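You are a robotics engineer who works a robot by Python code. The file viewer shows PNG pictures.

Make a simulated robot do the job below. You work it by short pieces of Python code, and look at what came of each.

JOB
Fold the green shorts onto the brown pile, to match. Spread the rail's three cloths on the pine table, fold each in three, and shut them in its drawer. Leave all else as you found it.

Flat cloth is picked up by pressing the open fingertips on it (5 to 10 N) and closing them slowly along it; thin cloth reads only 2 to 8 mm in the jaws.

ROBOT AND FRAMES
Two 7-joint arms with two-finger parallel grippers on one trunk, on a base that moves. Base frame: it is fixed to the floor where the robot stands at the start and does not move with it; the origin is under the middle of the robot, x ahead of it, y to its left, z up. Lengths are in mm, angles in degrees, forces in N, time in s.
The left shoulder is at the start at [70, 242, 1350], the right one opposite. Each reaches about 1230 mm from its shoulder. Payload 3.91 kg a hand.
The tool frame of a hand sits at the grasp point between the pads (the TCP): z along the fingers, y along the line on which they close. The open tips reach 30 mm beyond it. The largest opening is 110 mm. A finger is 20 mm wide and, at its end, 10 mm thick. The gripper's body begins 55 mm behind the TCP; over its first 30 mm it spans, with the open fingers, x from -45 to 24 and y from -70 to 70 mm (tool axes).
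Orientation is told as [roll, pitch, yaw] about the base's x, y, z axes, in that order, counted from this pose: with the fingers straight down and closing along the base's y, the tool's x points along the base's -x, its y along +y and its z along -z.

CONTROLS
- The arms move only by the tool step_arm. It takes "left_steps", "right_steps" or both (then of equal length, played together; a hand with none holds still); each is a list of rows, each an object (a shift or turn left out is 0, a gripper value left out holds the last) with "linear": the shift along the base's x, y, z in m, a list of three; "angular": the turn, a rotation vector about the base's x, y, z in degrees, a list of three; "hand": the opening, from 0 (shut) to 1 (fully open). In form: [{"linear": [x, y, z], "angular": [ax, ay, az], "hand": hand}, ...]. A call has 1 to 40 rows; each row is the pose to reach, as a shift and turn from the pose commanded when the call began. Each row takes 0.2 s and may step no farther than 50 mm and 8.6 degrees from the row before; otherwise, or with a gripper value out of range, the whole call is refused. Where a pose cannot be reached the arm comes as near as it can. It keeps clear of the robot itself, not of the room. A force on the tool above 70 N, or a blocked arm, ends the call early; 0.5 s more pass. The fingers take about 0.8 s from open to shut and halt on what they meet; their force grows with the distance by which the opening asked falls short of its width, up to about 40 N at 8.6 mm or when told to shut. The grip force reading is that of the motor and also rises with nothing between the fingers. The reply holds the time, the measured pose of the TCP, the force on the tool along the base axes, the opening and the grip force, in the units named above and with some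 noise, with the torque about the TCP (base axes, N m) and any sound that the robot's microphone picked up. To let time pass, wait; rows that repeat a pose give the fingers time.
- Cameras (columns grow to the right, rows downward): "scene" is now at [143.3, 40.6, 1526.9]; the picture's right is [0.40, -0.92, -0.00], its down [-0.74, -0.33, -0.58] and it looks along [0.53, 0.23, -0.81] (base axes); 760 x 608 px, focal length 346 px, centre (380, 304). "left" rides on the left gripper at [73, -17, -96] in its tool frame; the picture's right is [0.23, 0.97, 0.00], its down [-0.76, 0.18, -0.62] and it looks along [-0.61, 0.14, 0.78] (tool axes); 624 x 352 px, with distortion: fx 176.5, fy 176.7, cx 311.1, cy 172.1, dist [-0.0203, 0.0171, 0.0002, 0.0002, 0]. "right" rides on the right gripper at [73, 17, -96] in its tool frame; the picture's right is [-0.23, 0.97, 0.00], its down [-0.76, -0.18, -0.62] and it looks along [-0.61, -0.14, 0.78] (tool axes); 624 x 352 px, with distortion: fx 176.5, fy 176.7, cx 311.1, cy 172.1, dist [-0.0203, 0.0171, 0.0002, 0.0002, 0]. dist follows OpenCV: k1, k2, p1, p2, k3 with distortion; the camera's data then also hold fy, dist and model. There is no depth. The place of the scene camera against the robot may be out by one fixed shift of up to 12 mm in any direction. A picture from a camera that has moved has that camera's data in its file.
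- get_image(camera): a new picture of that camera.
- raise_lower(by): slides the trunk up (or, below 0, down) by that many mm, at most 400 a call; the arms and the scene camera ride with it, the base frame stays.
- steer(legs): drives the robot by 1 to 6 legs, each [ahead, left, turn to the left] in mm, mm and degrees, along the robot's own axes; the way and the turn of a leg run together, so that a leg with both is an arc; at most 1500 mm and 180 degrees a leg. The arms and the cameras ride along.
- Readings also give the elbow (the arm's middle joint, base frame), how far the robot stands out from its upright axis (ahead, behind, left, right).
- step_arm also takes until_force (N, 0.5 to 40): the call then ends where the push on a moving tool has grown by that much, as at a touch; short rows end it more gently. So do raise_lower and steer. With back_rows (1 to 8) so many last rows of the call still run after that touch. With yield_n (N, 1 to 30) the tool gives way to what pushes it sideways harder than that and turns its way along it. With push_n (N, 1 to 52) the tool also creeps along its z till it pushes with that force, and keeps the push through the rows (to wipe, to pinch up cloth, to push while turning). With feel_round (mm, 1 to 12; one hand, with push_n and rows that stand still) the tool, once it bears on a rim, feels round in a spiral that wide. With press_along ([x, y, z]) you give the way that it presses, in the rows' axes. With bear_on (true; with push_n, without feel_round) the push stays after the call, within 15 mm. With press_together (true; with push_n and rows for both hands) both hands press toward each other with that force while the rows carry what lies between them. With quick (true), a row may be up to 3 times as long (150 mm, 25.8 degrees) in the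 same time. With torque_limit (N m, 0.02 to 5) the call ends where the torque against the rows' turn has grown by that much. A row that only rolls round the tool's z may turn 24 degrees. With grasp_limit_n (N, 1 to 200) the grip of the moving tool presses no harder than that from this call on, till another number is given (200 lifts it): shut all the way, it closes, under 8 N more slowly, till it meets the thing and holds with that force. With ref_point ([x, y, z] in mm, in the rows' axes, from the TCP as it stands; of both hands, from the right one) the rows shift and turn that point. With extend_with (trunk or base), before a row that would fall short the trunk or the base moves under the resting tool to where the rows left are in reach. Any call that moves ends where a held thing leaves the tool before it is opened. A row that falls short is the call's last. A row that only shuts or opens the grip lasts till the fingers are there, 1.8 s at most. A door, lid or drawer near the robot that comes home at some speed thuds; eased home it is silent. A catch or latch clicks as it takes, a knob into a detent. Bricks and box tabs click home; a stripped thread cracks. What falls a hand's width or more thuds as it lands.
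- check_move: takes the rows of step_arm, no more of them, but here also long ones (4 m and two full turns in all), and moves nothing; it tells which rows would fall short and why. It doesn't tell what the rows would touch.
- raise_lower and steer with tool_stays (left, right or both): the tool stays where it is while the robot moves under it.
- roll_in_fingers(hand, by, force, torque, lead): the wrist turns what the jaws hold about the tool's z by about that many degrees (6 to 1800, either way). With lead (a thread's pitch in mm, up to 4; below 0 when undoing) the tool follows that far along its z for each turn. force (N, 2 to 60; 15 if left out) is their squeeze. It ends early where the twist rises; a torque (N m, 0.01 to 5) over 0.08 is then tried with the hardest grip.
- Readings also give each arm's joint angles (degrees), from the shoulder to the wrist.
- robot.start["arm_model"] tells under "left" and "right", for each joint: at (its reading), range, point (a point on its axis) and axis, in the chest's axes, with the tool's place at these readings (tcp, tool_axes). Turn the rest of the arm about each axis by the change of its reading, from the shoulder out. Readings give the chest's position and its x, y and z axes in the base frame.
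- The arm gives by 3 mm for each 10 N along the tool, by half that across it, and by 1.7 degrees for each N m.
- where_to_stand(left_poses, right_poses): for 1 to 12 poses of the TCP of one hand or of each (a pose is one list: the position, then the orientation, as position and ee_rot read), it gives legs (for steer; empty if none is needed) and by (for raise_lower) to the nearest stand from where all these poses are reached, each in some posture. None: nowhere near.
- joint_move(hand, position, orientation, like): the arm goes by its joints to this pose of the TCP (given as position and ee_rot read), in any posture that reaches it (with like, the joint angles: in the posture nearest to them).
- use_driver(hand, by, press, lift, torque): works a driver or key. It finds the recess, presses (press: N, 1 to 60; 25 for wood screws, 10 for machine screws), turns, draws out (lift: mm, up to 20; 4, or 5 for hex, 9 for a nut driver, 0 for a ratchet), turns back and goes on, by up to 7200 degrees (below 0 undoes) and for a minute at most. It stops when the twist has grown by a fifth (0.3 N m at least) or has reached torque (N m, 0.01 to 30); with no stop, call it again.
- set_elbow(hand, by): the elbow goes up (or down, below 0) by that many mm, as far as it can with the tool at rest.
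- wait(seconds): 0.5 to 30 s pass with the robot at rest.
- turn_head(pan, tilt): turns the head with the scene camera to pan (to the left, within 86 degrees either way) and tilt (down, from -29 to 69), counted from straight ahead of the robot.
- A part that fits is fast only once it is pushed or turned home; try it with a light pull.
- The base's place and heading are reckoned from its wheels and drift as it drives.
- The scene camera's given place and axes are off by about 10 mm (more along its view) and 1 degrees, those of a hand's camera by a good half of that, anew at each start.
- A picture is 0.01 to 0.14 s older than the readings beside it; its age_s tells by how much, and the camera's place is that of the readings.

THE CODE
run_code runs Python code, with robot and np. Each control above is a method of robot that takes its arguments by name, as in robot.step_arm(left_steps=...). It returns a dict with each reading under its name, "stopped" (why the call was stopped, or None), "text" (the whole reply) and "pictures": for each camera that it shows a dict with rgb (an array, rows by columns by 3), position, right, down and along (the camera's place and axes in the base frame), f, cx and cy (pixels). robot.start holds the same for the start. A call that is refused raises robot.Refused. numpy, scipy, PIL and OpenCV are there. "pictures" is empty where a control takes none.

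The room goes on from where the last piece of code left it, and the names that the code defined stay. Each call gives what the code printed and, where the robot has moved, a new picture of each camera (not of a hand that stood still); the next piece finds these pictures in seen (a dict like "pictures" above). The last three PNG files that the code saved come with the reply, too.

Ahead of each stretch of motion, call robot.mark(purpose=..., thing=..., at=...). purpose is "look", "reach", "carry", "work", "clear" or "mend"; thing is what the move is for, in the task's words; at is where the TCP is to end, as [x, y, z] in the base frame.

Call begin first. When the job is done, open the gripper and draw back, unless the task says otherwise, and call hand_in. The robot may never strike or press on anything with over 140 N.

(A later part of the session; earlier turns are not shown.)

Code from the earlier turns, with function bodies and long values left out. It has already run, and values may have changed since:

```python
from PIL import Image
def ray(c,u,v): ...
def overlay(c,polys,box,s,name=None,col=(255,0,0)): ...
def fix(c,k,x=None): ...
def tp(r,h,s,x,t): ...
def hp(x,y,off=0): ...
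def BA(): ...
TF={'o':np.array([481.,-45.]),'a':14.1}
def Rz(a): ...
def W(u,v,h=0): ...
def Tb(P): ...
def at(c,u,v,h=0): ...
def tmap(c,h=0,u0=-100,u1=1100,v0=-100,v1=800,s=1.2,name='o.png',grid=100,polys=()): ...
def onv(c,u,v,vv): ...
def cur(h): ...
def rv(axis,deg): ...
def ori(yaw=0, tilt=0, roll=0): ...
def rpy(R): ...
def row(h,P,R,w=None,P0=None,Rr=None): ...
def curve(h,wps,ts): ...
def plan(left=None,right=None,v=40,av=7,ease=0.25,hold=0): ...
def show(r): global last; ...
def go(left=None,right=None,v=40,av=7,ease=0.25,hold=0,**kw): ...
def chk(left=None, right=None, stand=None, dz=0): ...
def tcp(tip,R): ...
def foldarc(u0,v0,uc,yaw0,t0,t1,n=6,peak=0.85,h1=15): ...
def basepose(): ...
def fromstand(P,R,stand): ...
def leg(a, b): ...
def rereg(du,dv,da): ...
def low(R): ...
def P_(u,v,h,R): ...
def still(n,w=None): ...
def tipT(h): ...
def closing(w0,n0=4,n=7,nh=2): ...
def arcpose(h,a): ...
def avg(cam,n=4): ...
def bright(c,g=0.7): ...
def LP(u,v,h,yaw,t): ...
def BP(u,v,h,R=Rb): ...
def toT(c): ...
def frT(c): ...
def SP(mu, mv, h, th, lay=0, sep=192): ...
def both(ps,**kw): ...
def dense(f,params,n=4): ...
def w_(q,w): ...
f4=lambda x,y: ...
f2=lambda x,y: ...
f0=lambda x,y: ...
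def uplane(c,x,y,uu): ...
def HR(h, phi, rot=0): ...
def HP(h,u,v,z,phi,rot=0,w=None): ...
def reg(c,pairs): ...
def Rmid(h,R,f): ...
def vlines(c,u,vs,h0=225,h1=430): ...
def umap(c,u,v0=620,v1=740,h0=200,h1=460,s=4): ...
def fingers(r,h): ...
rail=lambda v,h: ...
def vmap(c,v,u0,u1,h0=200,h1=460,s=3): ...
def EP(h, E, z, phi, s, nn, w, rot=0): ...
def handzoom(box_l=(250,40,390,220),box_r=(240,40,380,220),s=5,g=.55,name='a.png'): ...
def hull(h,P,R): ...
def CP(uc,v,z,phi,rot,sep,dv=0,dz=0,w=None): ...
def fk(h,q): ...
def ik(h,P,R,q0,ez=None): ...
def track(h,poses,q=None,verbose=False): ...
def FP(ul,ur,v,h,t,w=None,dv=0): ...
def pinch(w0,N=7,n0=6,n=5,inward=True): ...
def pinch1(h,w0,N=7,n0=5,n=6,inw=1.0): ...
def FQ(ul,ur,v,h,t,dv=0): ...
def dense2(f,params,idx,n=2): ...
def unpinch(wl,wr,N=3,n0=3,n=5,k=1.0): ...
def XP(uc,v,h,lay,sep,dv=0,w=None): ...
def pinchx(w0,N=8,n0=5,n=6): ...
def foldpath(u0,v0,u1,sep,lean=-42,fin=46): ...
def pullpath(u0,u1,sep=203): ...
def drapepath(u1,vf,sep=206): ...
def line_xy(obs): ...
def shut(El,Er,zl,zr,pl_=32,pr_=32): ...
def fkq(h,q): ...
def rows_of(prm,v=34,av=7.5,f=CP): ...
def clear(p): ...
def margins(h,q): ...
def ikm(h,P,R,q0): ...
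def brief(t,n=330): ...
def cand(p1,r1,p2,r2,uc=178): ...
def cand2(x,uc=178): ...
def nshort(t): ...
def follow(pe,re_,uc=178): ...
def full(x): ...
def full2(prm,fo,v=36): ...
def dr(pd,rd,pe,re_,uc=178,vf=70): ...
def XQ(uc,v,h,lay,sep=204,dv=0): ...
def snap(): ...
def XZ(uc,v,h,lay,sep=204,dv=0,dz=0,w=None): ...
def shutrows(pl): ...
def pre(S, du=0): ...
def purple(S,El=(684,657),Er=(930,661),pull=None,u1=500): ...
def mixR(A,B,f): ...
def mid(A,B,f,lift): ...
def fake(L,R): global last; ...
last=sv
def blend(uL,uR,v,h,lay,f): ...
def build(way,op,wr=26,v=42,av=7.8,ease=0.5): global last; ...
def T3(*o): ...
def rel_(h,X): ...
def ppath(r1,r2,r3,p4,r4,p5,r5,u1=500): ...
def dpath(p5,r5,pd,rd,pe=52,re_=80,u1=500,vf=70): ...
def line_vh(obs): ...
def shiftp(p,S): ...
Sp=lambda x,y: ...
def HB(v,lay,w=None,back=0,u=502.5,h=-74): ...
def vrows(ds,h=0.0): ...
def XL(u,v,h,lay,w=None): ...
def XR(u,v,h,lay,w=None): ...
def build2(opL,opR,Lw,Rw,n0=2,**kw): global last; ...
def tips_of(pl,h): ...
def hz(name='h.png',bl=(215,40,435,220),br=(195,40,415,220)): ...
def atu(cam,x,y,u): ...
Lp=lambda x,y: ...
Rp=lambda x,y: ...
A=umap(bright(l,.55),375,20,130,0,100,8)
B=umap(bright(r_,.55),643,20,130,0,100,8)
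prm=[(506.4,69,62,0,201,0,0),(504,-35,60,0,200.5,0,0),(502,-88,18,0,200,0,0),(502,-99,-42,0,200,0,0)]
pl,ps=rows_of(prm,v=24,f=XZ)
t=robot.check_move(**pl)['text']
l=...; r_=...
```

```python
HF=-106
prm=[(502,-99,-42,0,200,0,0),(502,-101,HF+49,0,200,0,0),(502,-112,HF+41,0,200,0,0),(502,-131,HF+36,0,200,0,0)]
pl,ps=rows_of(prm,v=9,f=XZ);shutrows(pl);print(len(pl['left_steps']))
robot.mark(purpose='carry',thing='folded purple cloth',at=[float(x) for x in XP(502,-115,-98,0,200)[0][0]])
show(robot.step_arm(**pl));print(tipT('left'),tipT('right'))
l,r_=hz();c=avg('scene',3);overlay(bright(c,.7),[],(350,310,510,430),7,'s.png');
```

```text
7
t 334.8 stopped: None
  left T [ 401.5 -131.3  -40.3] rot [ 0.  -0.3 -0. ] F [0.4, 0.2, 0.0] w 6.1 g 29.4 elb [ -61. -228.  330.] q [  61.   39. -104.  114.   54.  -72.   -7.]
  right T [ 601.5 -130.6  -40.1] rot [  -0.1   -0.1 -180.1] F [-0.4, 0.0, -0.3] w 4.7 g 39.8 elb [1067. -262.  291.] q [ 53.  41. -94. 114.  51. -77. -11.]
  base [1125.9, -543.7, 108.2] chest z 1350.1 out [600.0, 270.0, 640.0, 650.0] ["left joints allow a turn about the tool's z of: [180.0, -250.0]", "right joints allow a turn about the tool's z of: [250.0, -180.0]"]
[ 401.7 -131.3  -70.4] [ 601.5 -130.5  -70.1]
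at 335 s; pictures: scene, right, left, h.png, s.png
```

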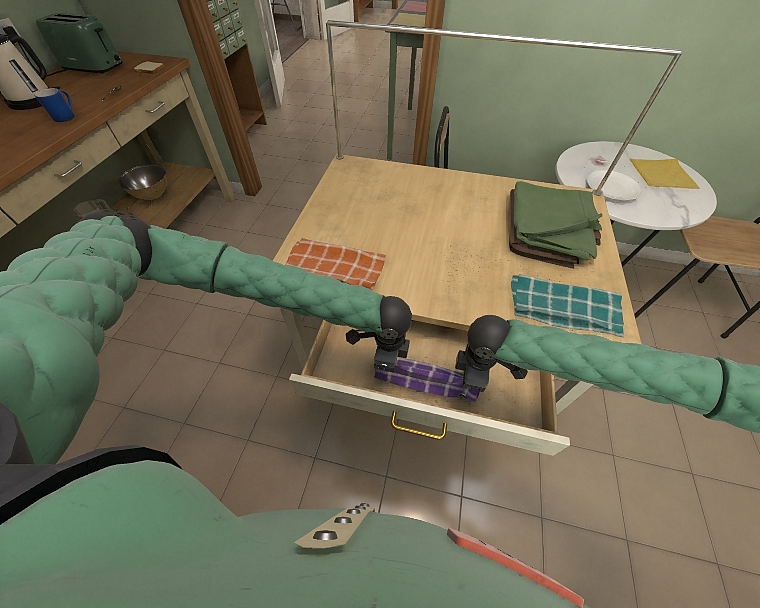

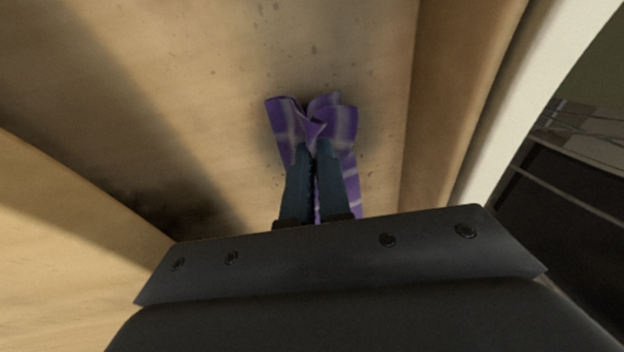

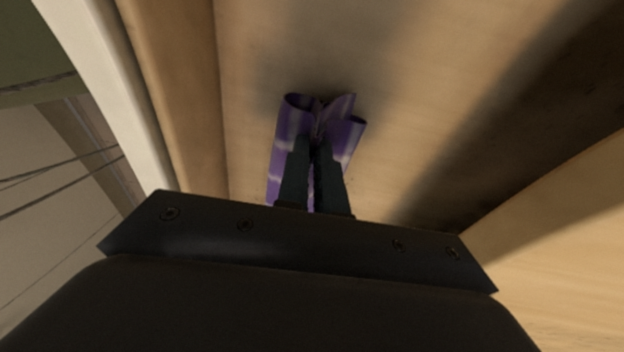

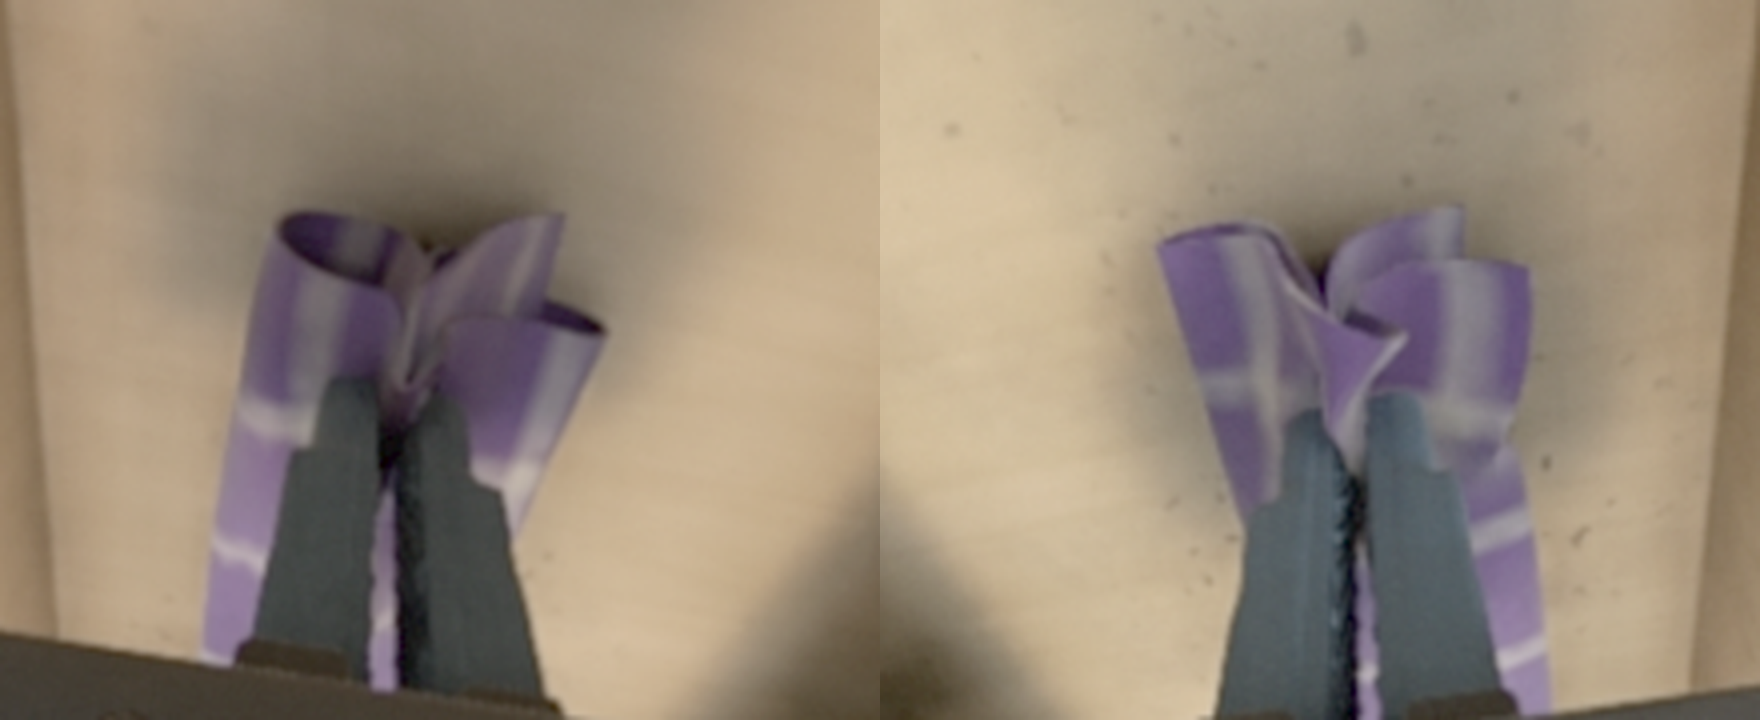

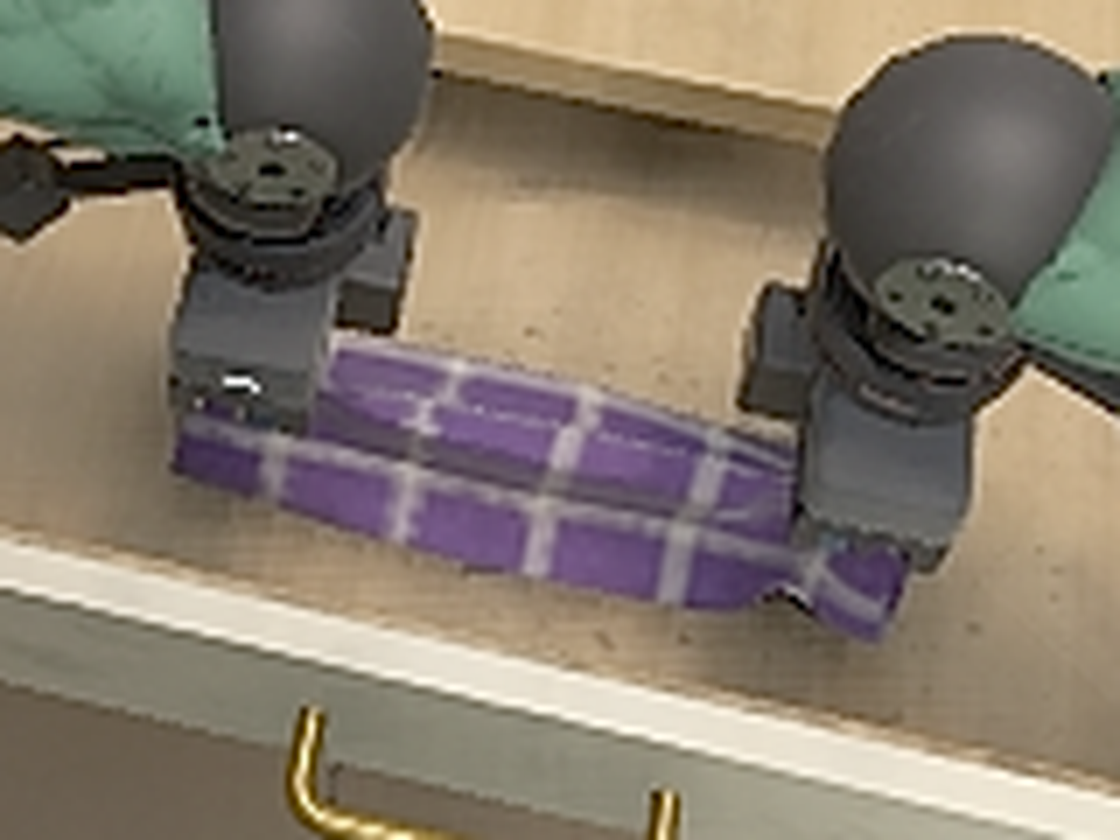

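```python
prm=[(502,-131,HF+36,0,200,0,0),(502,-120,HF+31,0,200,0,0),(502,-108,HF+24,0,200,0,0),(502,-103,HF+12,0,200,0,0)]
pl,ps=rows_of(prm,v=9,f=XZ);shutrows(pl);print(len(pl['left_steps']))
show(robot.step_arm(**pl));print(tipT('left'),tipT('right'))
l,r_=hz();c=avg('scene',3);overlay(bright(c,.7),[],(350,310,510,430),7,'s.png');
```

```text
6
t 336.8 stopped: None
  left T [ 402.6 -103.3  -63.5] rot [0.2 0.2 0.1] F [0.4, -0.6, 1.1] w 6.1 g 29.0 elb [ -46. -219.  325.] q [  61.   37. -104.  109.   55.  -70.   -9.]
  right T [ 602.3 -103.2  -62.9] rot [   0.     0.  -180.1] F [-1.0, -0.9, 2.5] w 4.7 g 39.9 elb [1056. -257.  285.] q [ 53.  40. -94. 109.  52. -75. -14.]
  base [1125.9, -543.7, 108.2] chest z 1349.6 out [630.0, 270.0, 630.0, 640.0] ["left joints allow a turn about the tool's z of: [180.0, -250.0]", "right joints allow a turn about the tool's z of: [250.0, -180.0]"]
[ 402.5 -103.2  -93.5] [ 602.3 -103.2  -92.9]
at 337 s; pictures: scene, right, left, h.png, s.png
```

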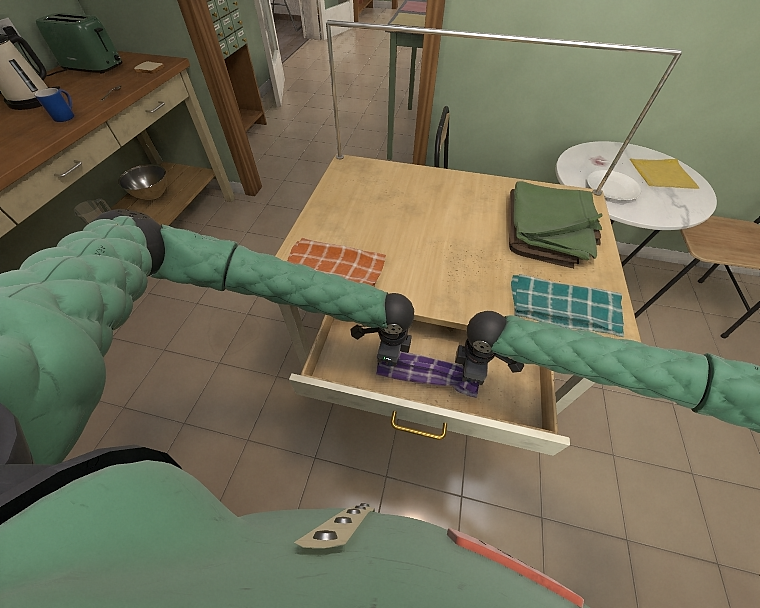

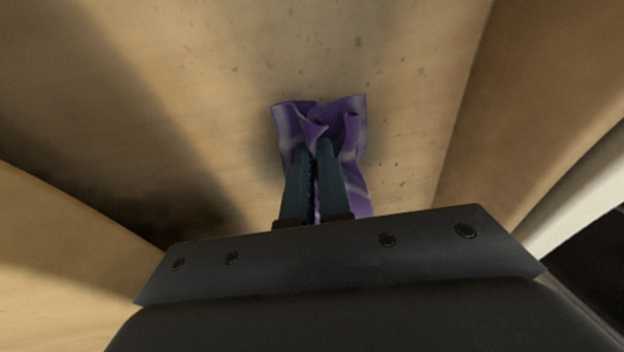

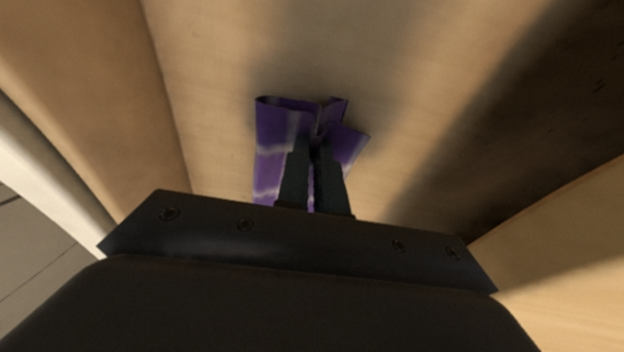

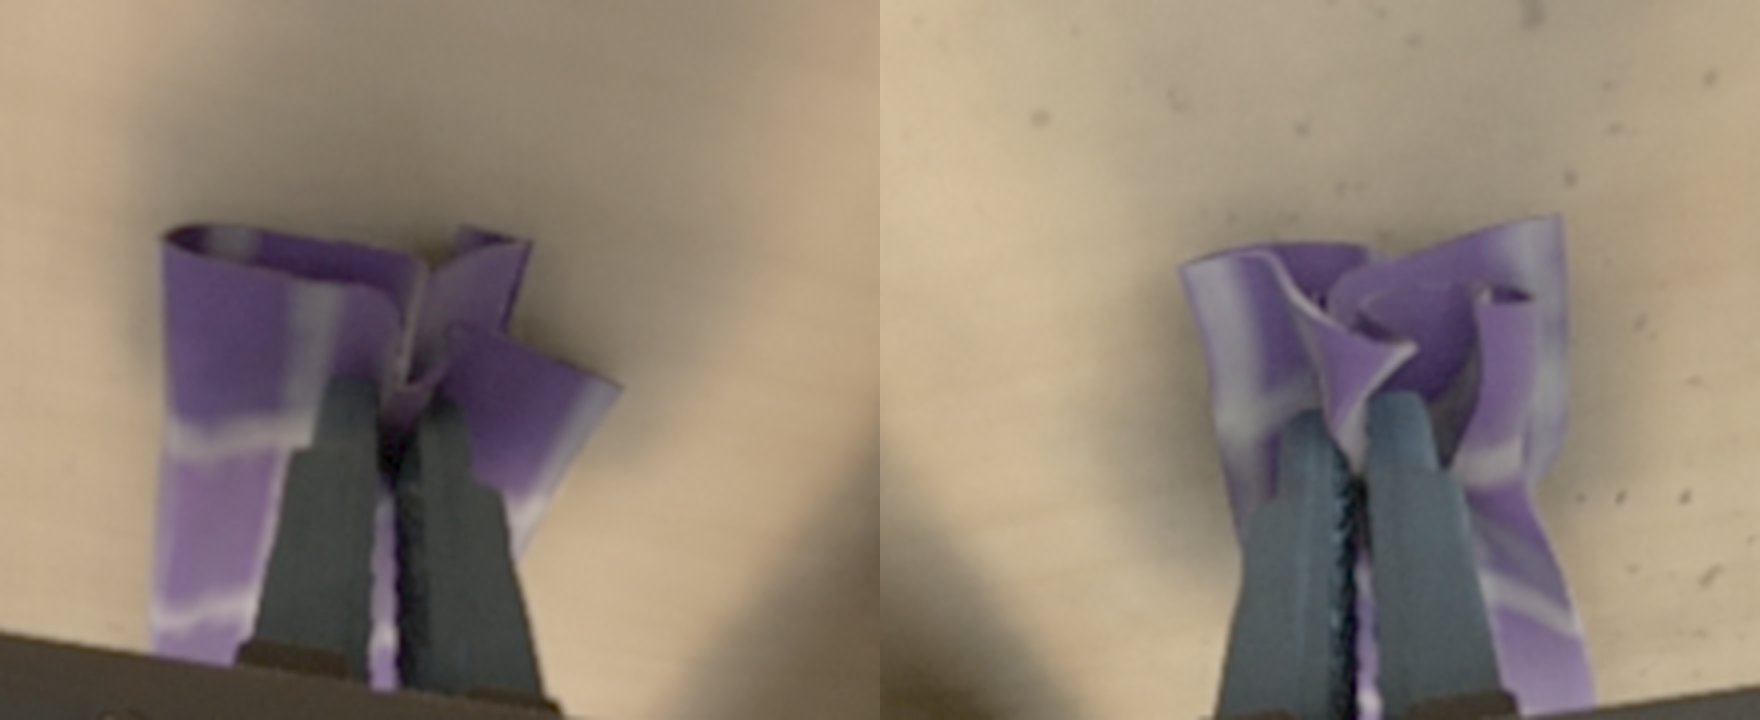

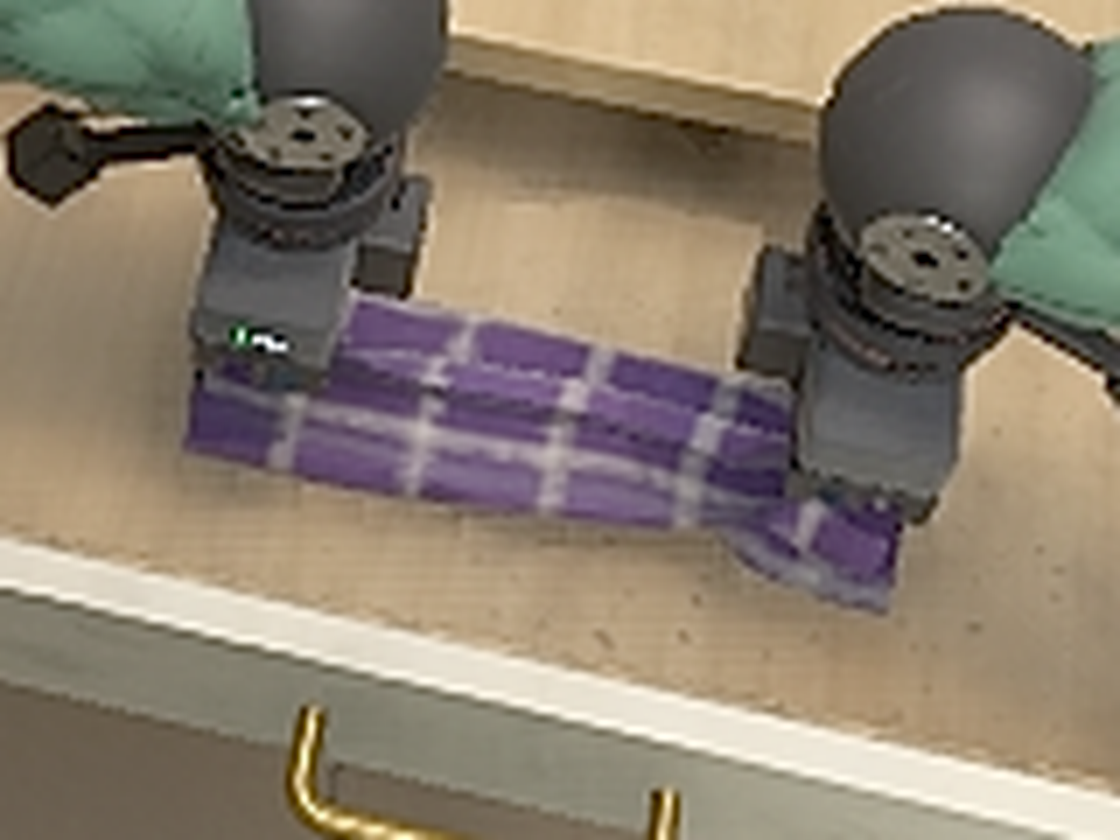

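```python
prm=[(502,-103,HF+13,0,200,0,0),(502,-116,HF+17,0,200,0,0),(502,-144,HF+17,0,200,0,0),(502,-154,HF+12,0,200,0,0)]
pl,ps=rows_of(prm,v=11,f=XZ);shutrows(pl);print(len(pl['left_steps']))
robot.mark(purpose='mend',thing='folded purple cloth',at=[float(x) for x in ps[-1][0][0]])
show(robot.step_arm(**pl));print(tipT('left'),tipT('right'))
l,r_=hz();c=avg('scene',3);overlay(bright(c,.7),[],(350,310,510,430),7,'s.png');
```

```text
6
t 338.5 stopped: None
  left T [ 401.8 -153.5  -63.7] rot [-0.3  0.1  0.1] F [0.3, 0.1, 1.4] w 6.1 g 28.9 elb [ -57. -234.  315.] q [  59.   39. -105.  114.   52.  -71.   -5.]
  right T [ 602.  -153.1  -64.4] rot [  -0.1   -0.1 -179.6] F [-1.0, 0.0, 1.2] w 4.7 g 39.8 elb [1068. -271.  279.] q [ 51.  41. -96. 114.  49. -75. -10.]
  base [1125.9, -543.7, 108.2] chest z 1348.5 out [580.0, 270.0, 640.0, 650.0] ["left joints allow a turn about the tool's z of: [190.0, -250.0]", "right joints allow a turn about the tool's z of: [250.0, -190.0]"]
[ 401.8 -153.6  -93.7] [ 602.  -153.1  -94.4]
at 339 s; pictures: scene, right, left, h.png, s.png
```

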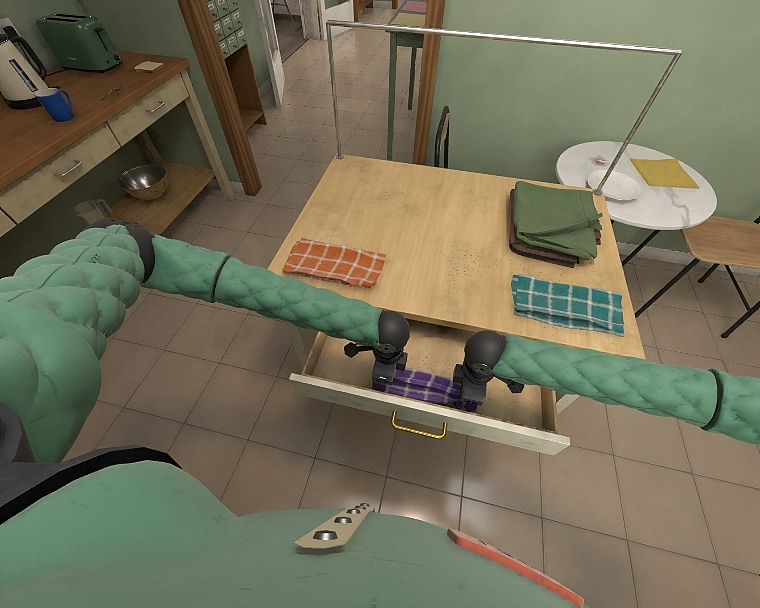

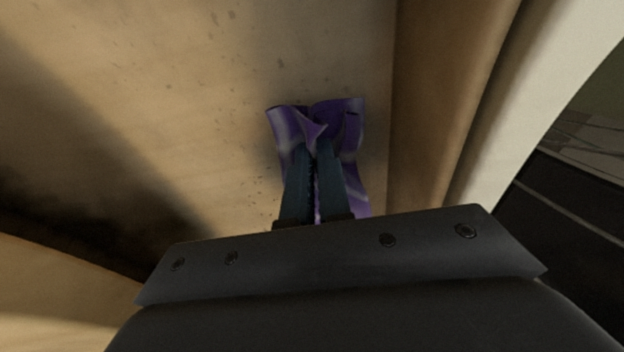

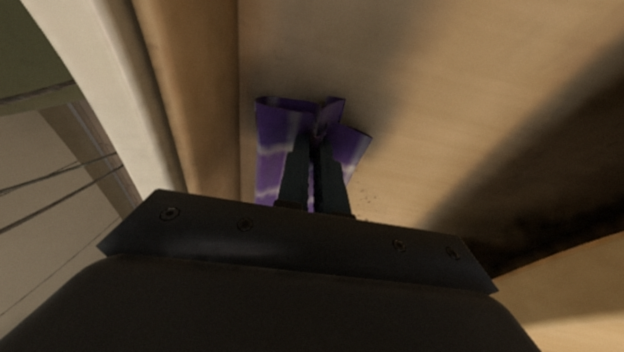

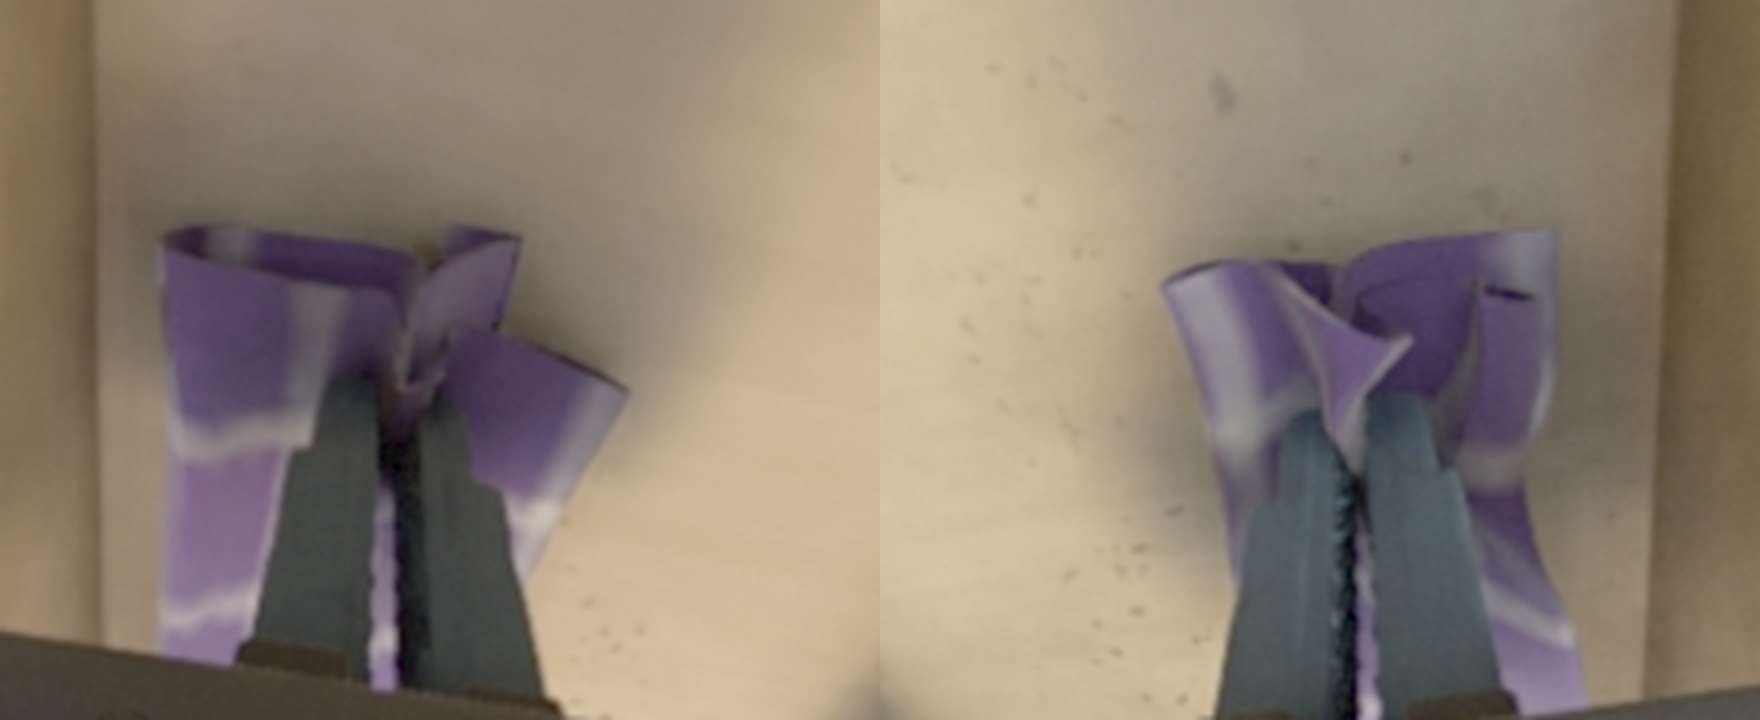

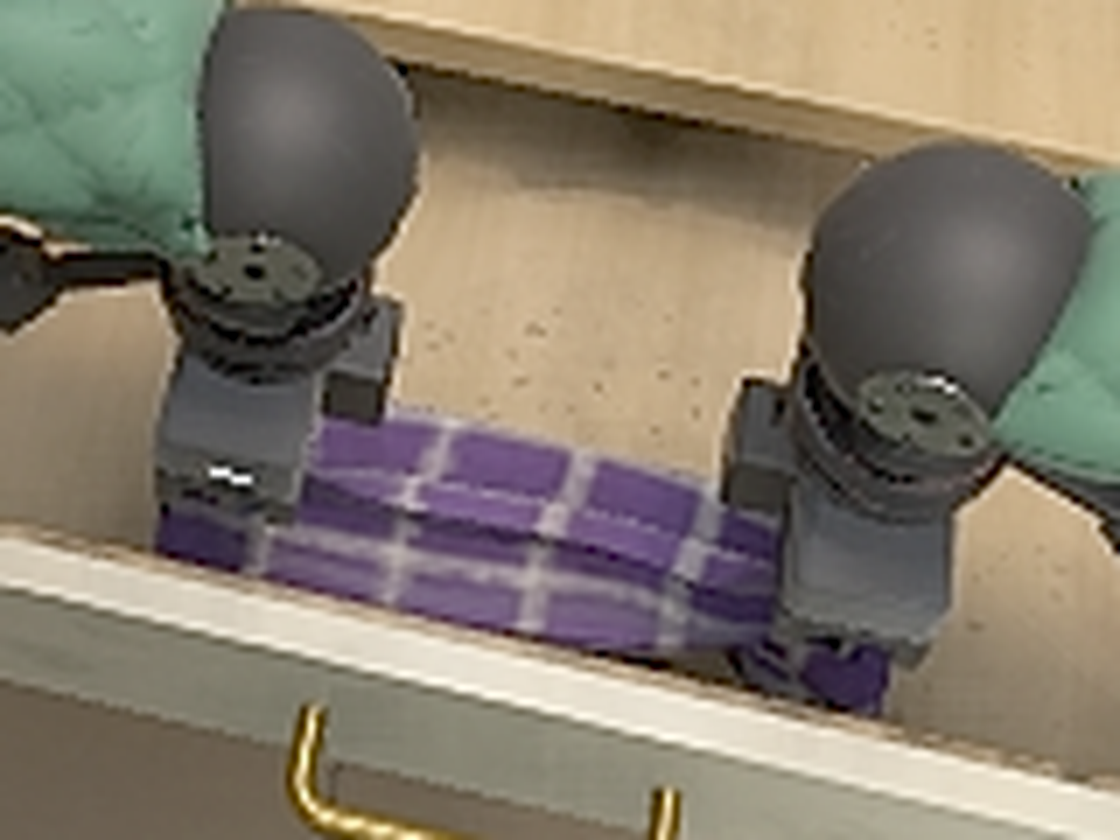

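```python
prm=[(502,-153,HF+12,0,200,0,0),(502,-146,HF+36,0,200,0,0),(502,-122,HF+60,0,200,0,0),(502,-96,HF+64,0,200,0,0)]
pl,ps=rows_of(prm,v=18,f=XZ);shutrows(pl);print(len(pl['left_steps']))
robot.mark(purpose='mend',thing='folded purple cloth',at=[float(x) for x in ps[-1][0][0]])
show(robot.step_arm(**pl));print(tipT('left'),tipT('right'))
l,r_=hz();c=avg('scene',3);overlay(bright(c,.7),[],(350,310,510,430),7,'s.png');
```

```text
6
t 340.2 stopped: None
  left T [401.6 -96.  -12.9] rot [ 0.2 -0.3 -0.4] F [0.5, -0.1, 0.1] w 5.8 g 28.9 elb [ -59. -215.  349.] q [  64.   39. -102.  112.   58.  -72.  -10.]
  right T [601.5 -96.5 -12.3] rot [   0.1    0.3 -180. ] F [-0.4, -0.6, -0.7] w 4.7 g 39.9 elb [1064. -249.  306.] q [ 55.  41. -92. 113.  55. -78. -13.]
  base [1125.9, -543.7, 108.2] chest z 1348.7 out [640.0, 270.0, 640.0, 650.0] ["left joints allow a turn about the tool's z of: [180.0, -250.0]", "right joints allow a turn about the tool's z of: [250.0, -180.0]"]
[401.7 -95.9 -43. ] [601.7 -96.6 -42.4]
at 342 s; pictures: scene, right, left, h.png, s.png
```

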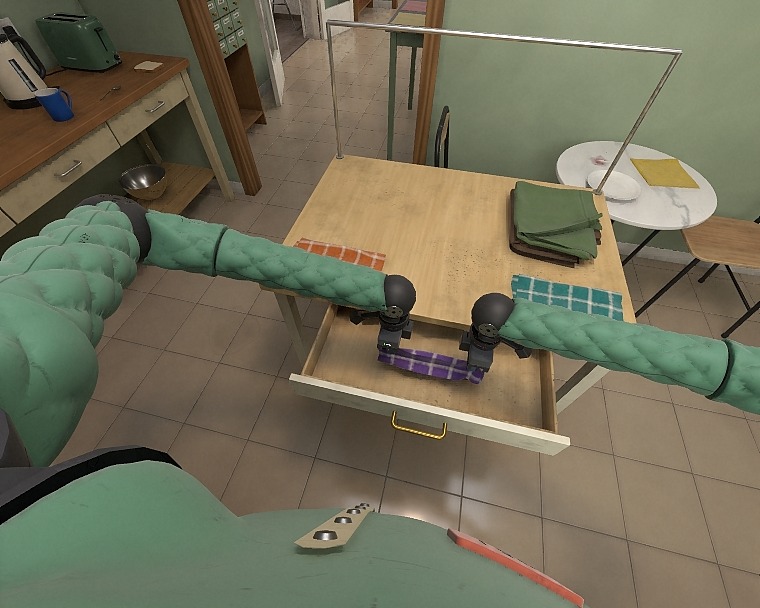

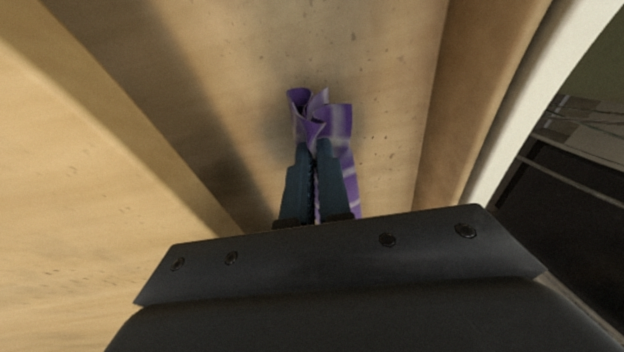

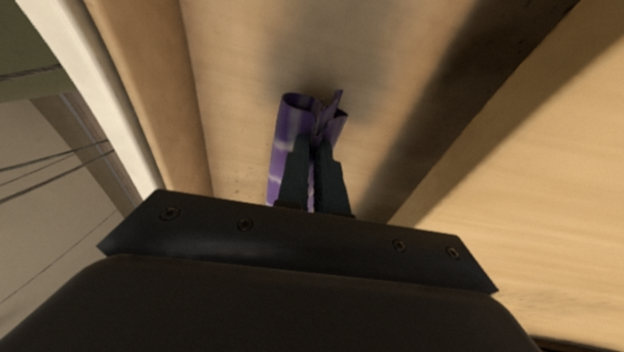

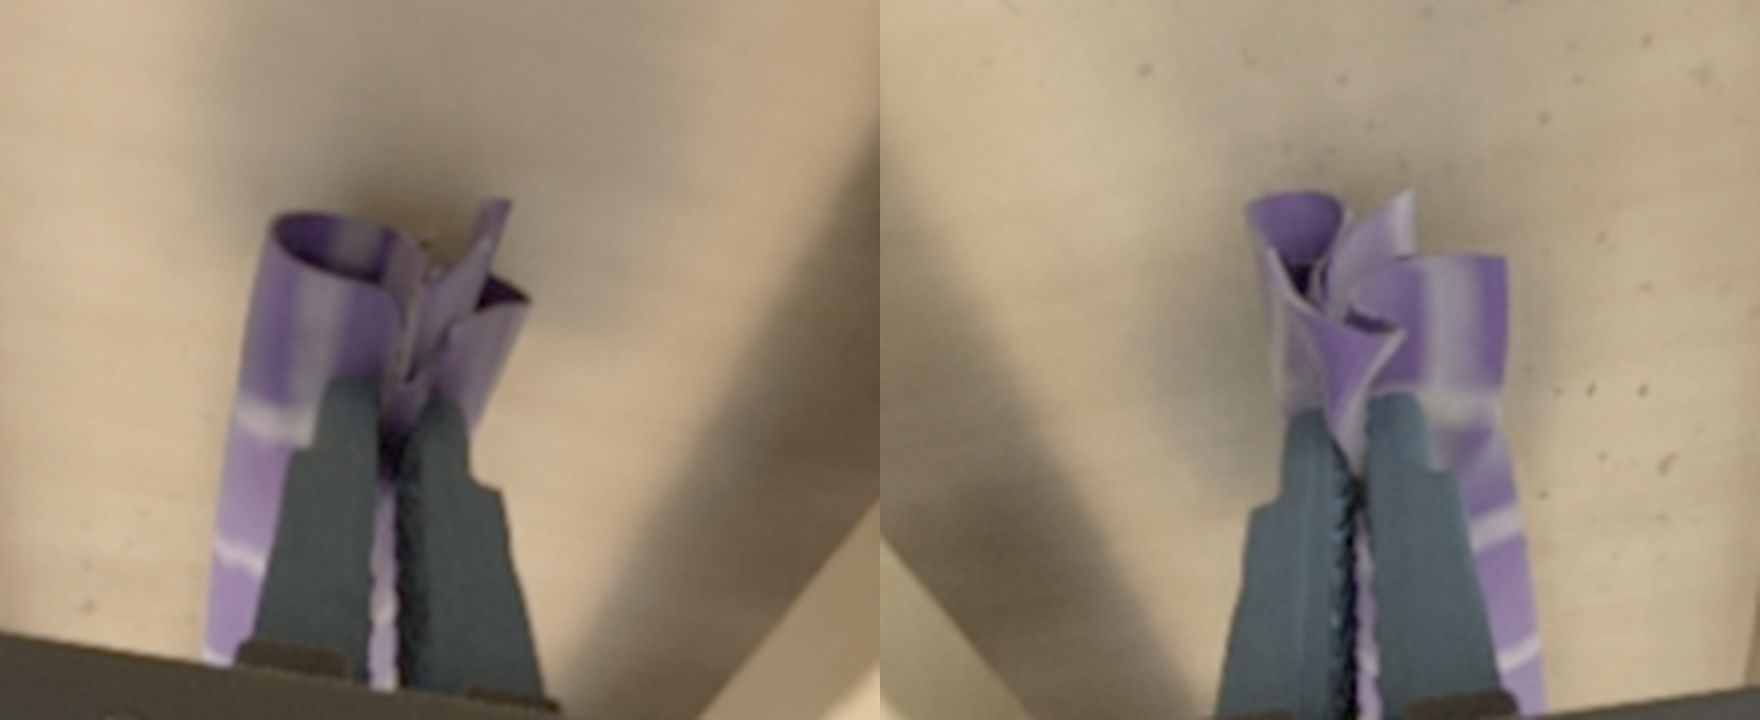

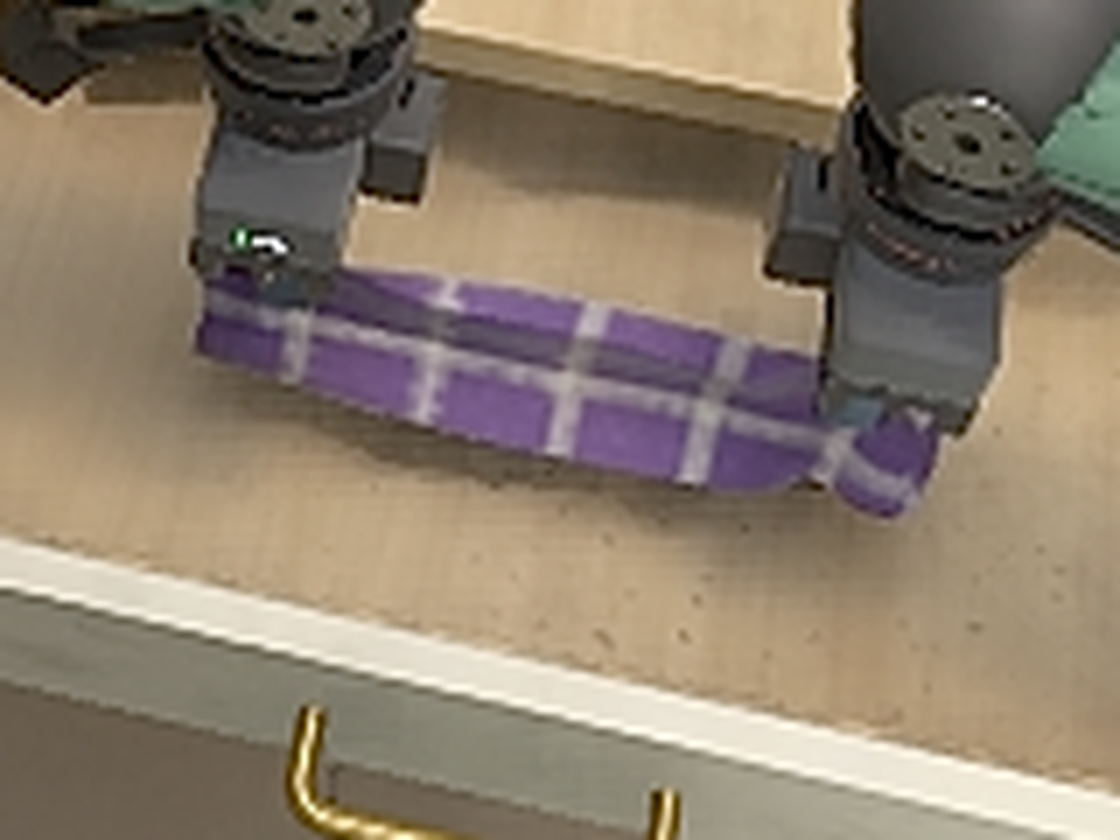

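```python
prm=[(502,-96,HF+64,0,200,0,0),(502,-97,HF+53,0,200,0,0),(502,-108,HF+43,0,200,0,0),(502,-131,HF+31,0,200,0,0),(502,-147,HF+20,0,200,0,0),(502,-154,HF+12,0,200,0,0)]
pl,ps=rows_of(prm,v=11,f=XZ);shutrows(pl);print(len(pl['left_steps']))
robot.mark(purpose='mend',thing='folded purple cloth',at=[float(x) for x in ps[-1][0][0]])
show(robot.step_arm(**pl));print(tipT('left'),tipT('right'))
l,r_=hz();c=avg('scene',3);overlay(bright(c,.7),[],(350,310,510,430),7,'s.png');
```

```text
9
t 344.0 stopped: None
  left T [ 402.6 -155.1  -63.9] rot [0.  0.1 0.2] F [0.5, 0.1, 0.5] w 5.8 g 28.7 elb [ -57. -232.  316.] q [  59.   39. -105.  114.   51.  -71.   -5.]
  right T [ 602.5 -154.   -63. ] rot [   0.1   -0.3 -180. ] F [-0.8, 0.1, 3.2] w 4.7 g 39.7 elb [1069. -273.  278.] q [ 51.  42. -95. 114.  49. -75. -10.]
  base [1125.9, -543.7, 108.2] chest z 1349.1 out [580.0, 270.0, 640.0, 660.0] ["left joints allow a turn about the tool's z of: [190.0, -250.0]", "right joints allow a turn about the tool's z of: [250.0, -190.0]"]
[ 402.6 -155.1  -93.9] [ 602.3 -154.   -93.1]
at 344 s; pictures: scene, right, left, h.png, s.png
```

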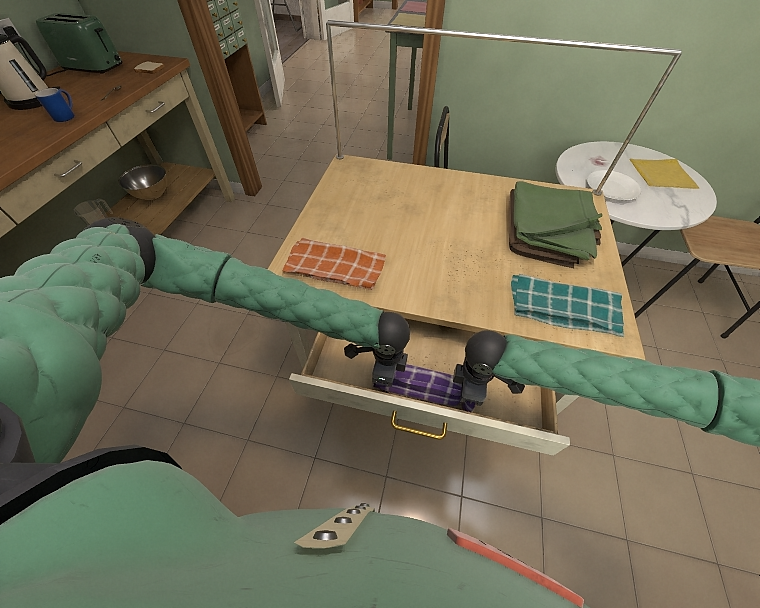

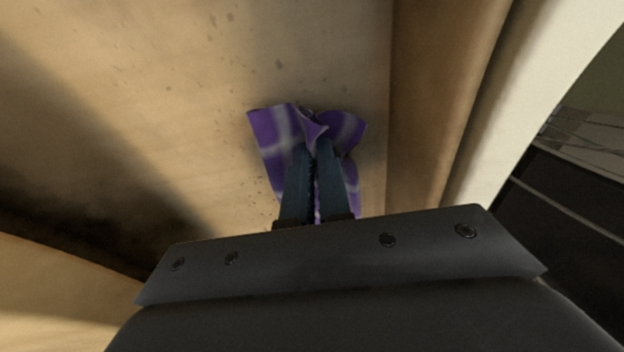

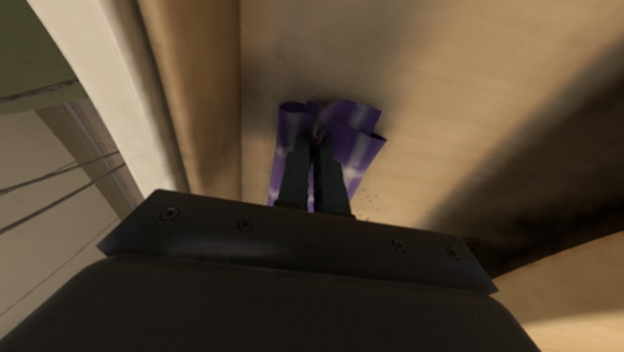

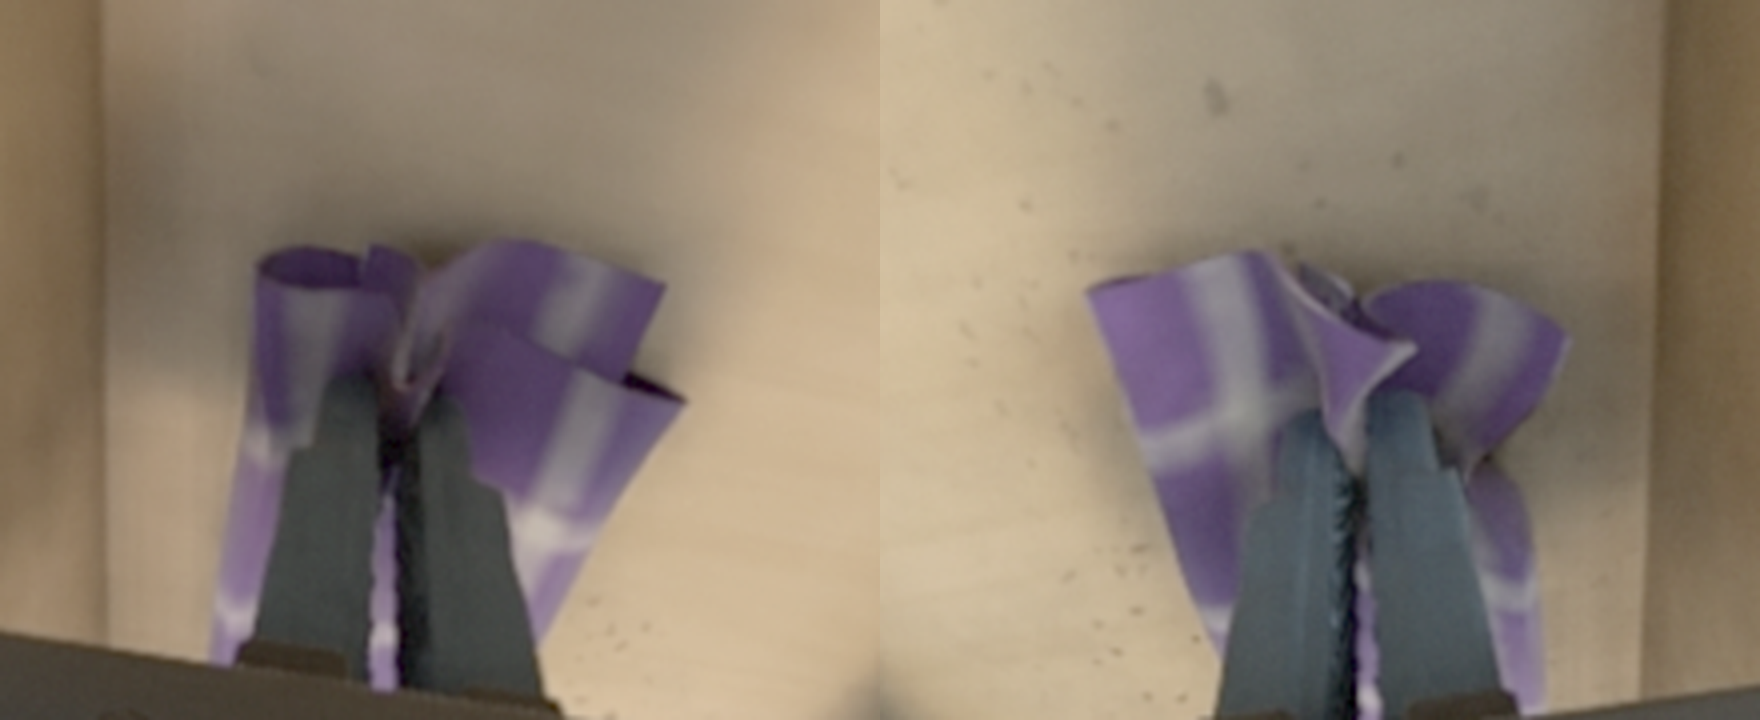

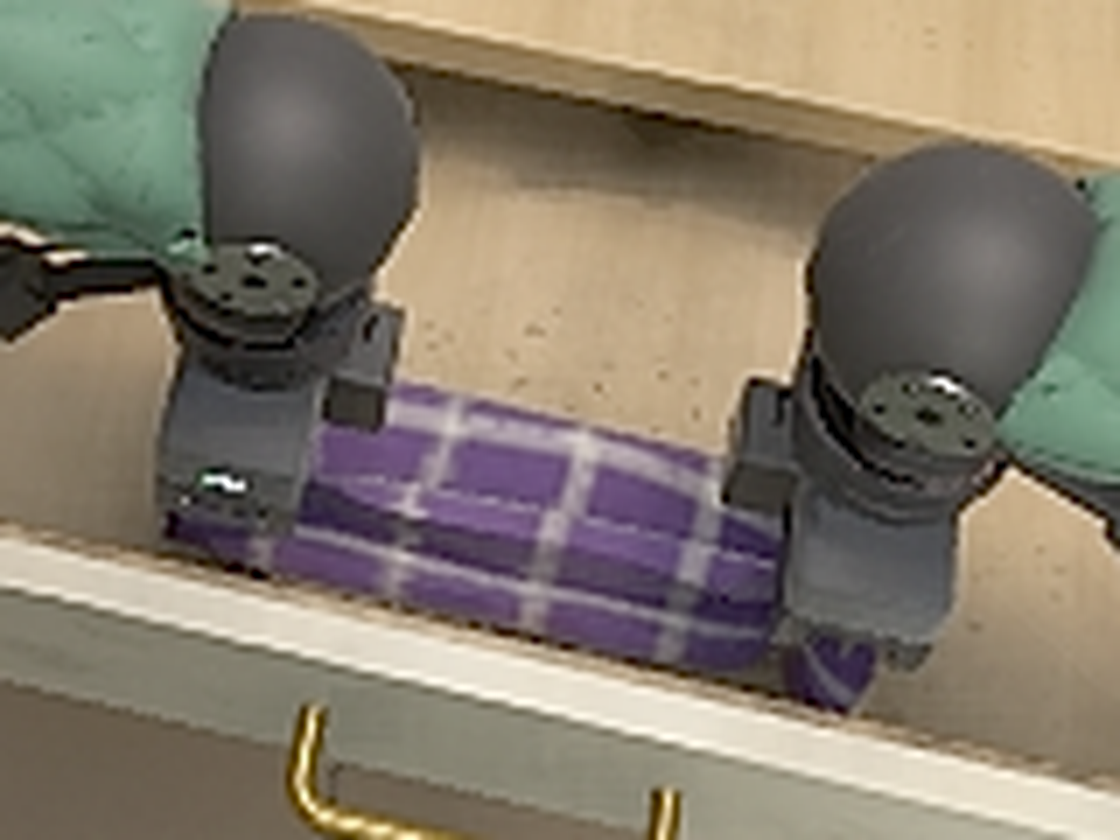

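```python
def unpinchx(w1,N=3,side=1.0,n0=2,n=6):
    # side=+1: near finger stays, far one moves away; -1: far finger stays
    kw={}
    for h in ('left','right'):
        w0=last[h+'_grip_width'];rows=[{'linear':[0,0,0],'hand':0.0} for _ in range(n0)]
        for i in range(n):
            f=(i+1)/n;d=Rz(TF['a'])@np.array([0,side*f*(w1-w0)/2,0])/1000
            rows.append({'linear':[float(x) for x in d],'hand':float((w0+(w1-w0)*f)/110)})
        kw[h+'_steps']=rows
    r=show(robot.step_arm(**kw,push_n=N,press_along=[0,0,-1]));print(tipT('left'),tipT('right'));return r
robot.mark(purpose='mend',thing='folded purple cloth',at=[float(x) for x in XP(502,-128,HF+8,0,200)[0][0]])
r=unpinchx(58,N=3.5)
l,r_=hz();c=avg('scene',3);overlay(bright(c,.7),[],(350,310,510,430),7,'s.png');
```

```text
t 346.1 stopped: None
  left T [ 402.3 -128.1  -65.3] rot [-0.3  0.1  0.2] F [0.3, -0.6, 0.3] w 58.0 g 0.2 elb [ -52. -226.  319.] q [  60.   38. -104.  111.   54.  -70.   -7.]
  right T [ 602.2 -127.5  -65.3] rot [  -0.1   -0.3 -179.9] F [0.1, -0.6, 0.2] w 58.3 g 0.0 elb [1063. -266.  280.] q [ 52.  41. -94. 112.  50. -75. -12.]
  base [1125.9, -543.7, 108.2] chest z 1349.0 out [600.0, 270.0, 630.0, 650.0] ["left joints allow a turn about the tool's z of: [180.0, -250.0]", "right joints allow a turn about the tool's z of: [250.0, -180.0]"]
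[ 402.3 -128.2  -95.3] [ 602.  -127.5  -95.4]
at 346 s; pictures: scene, right, left, h.png, s.png
```

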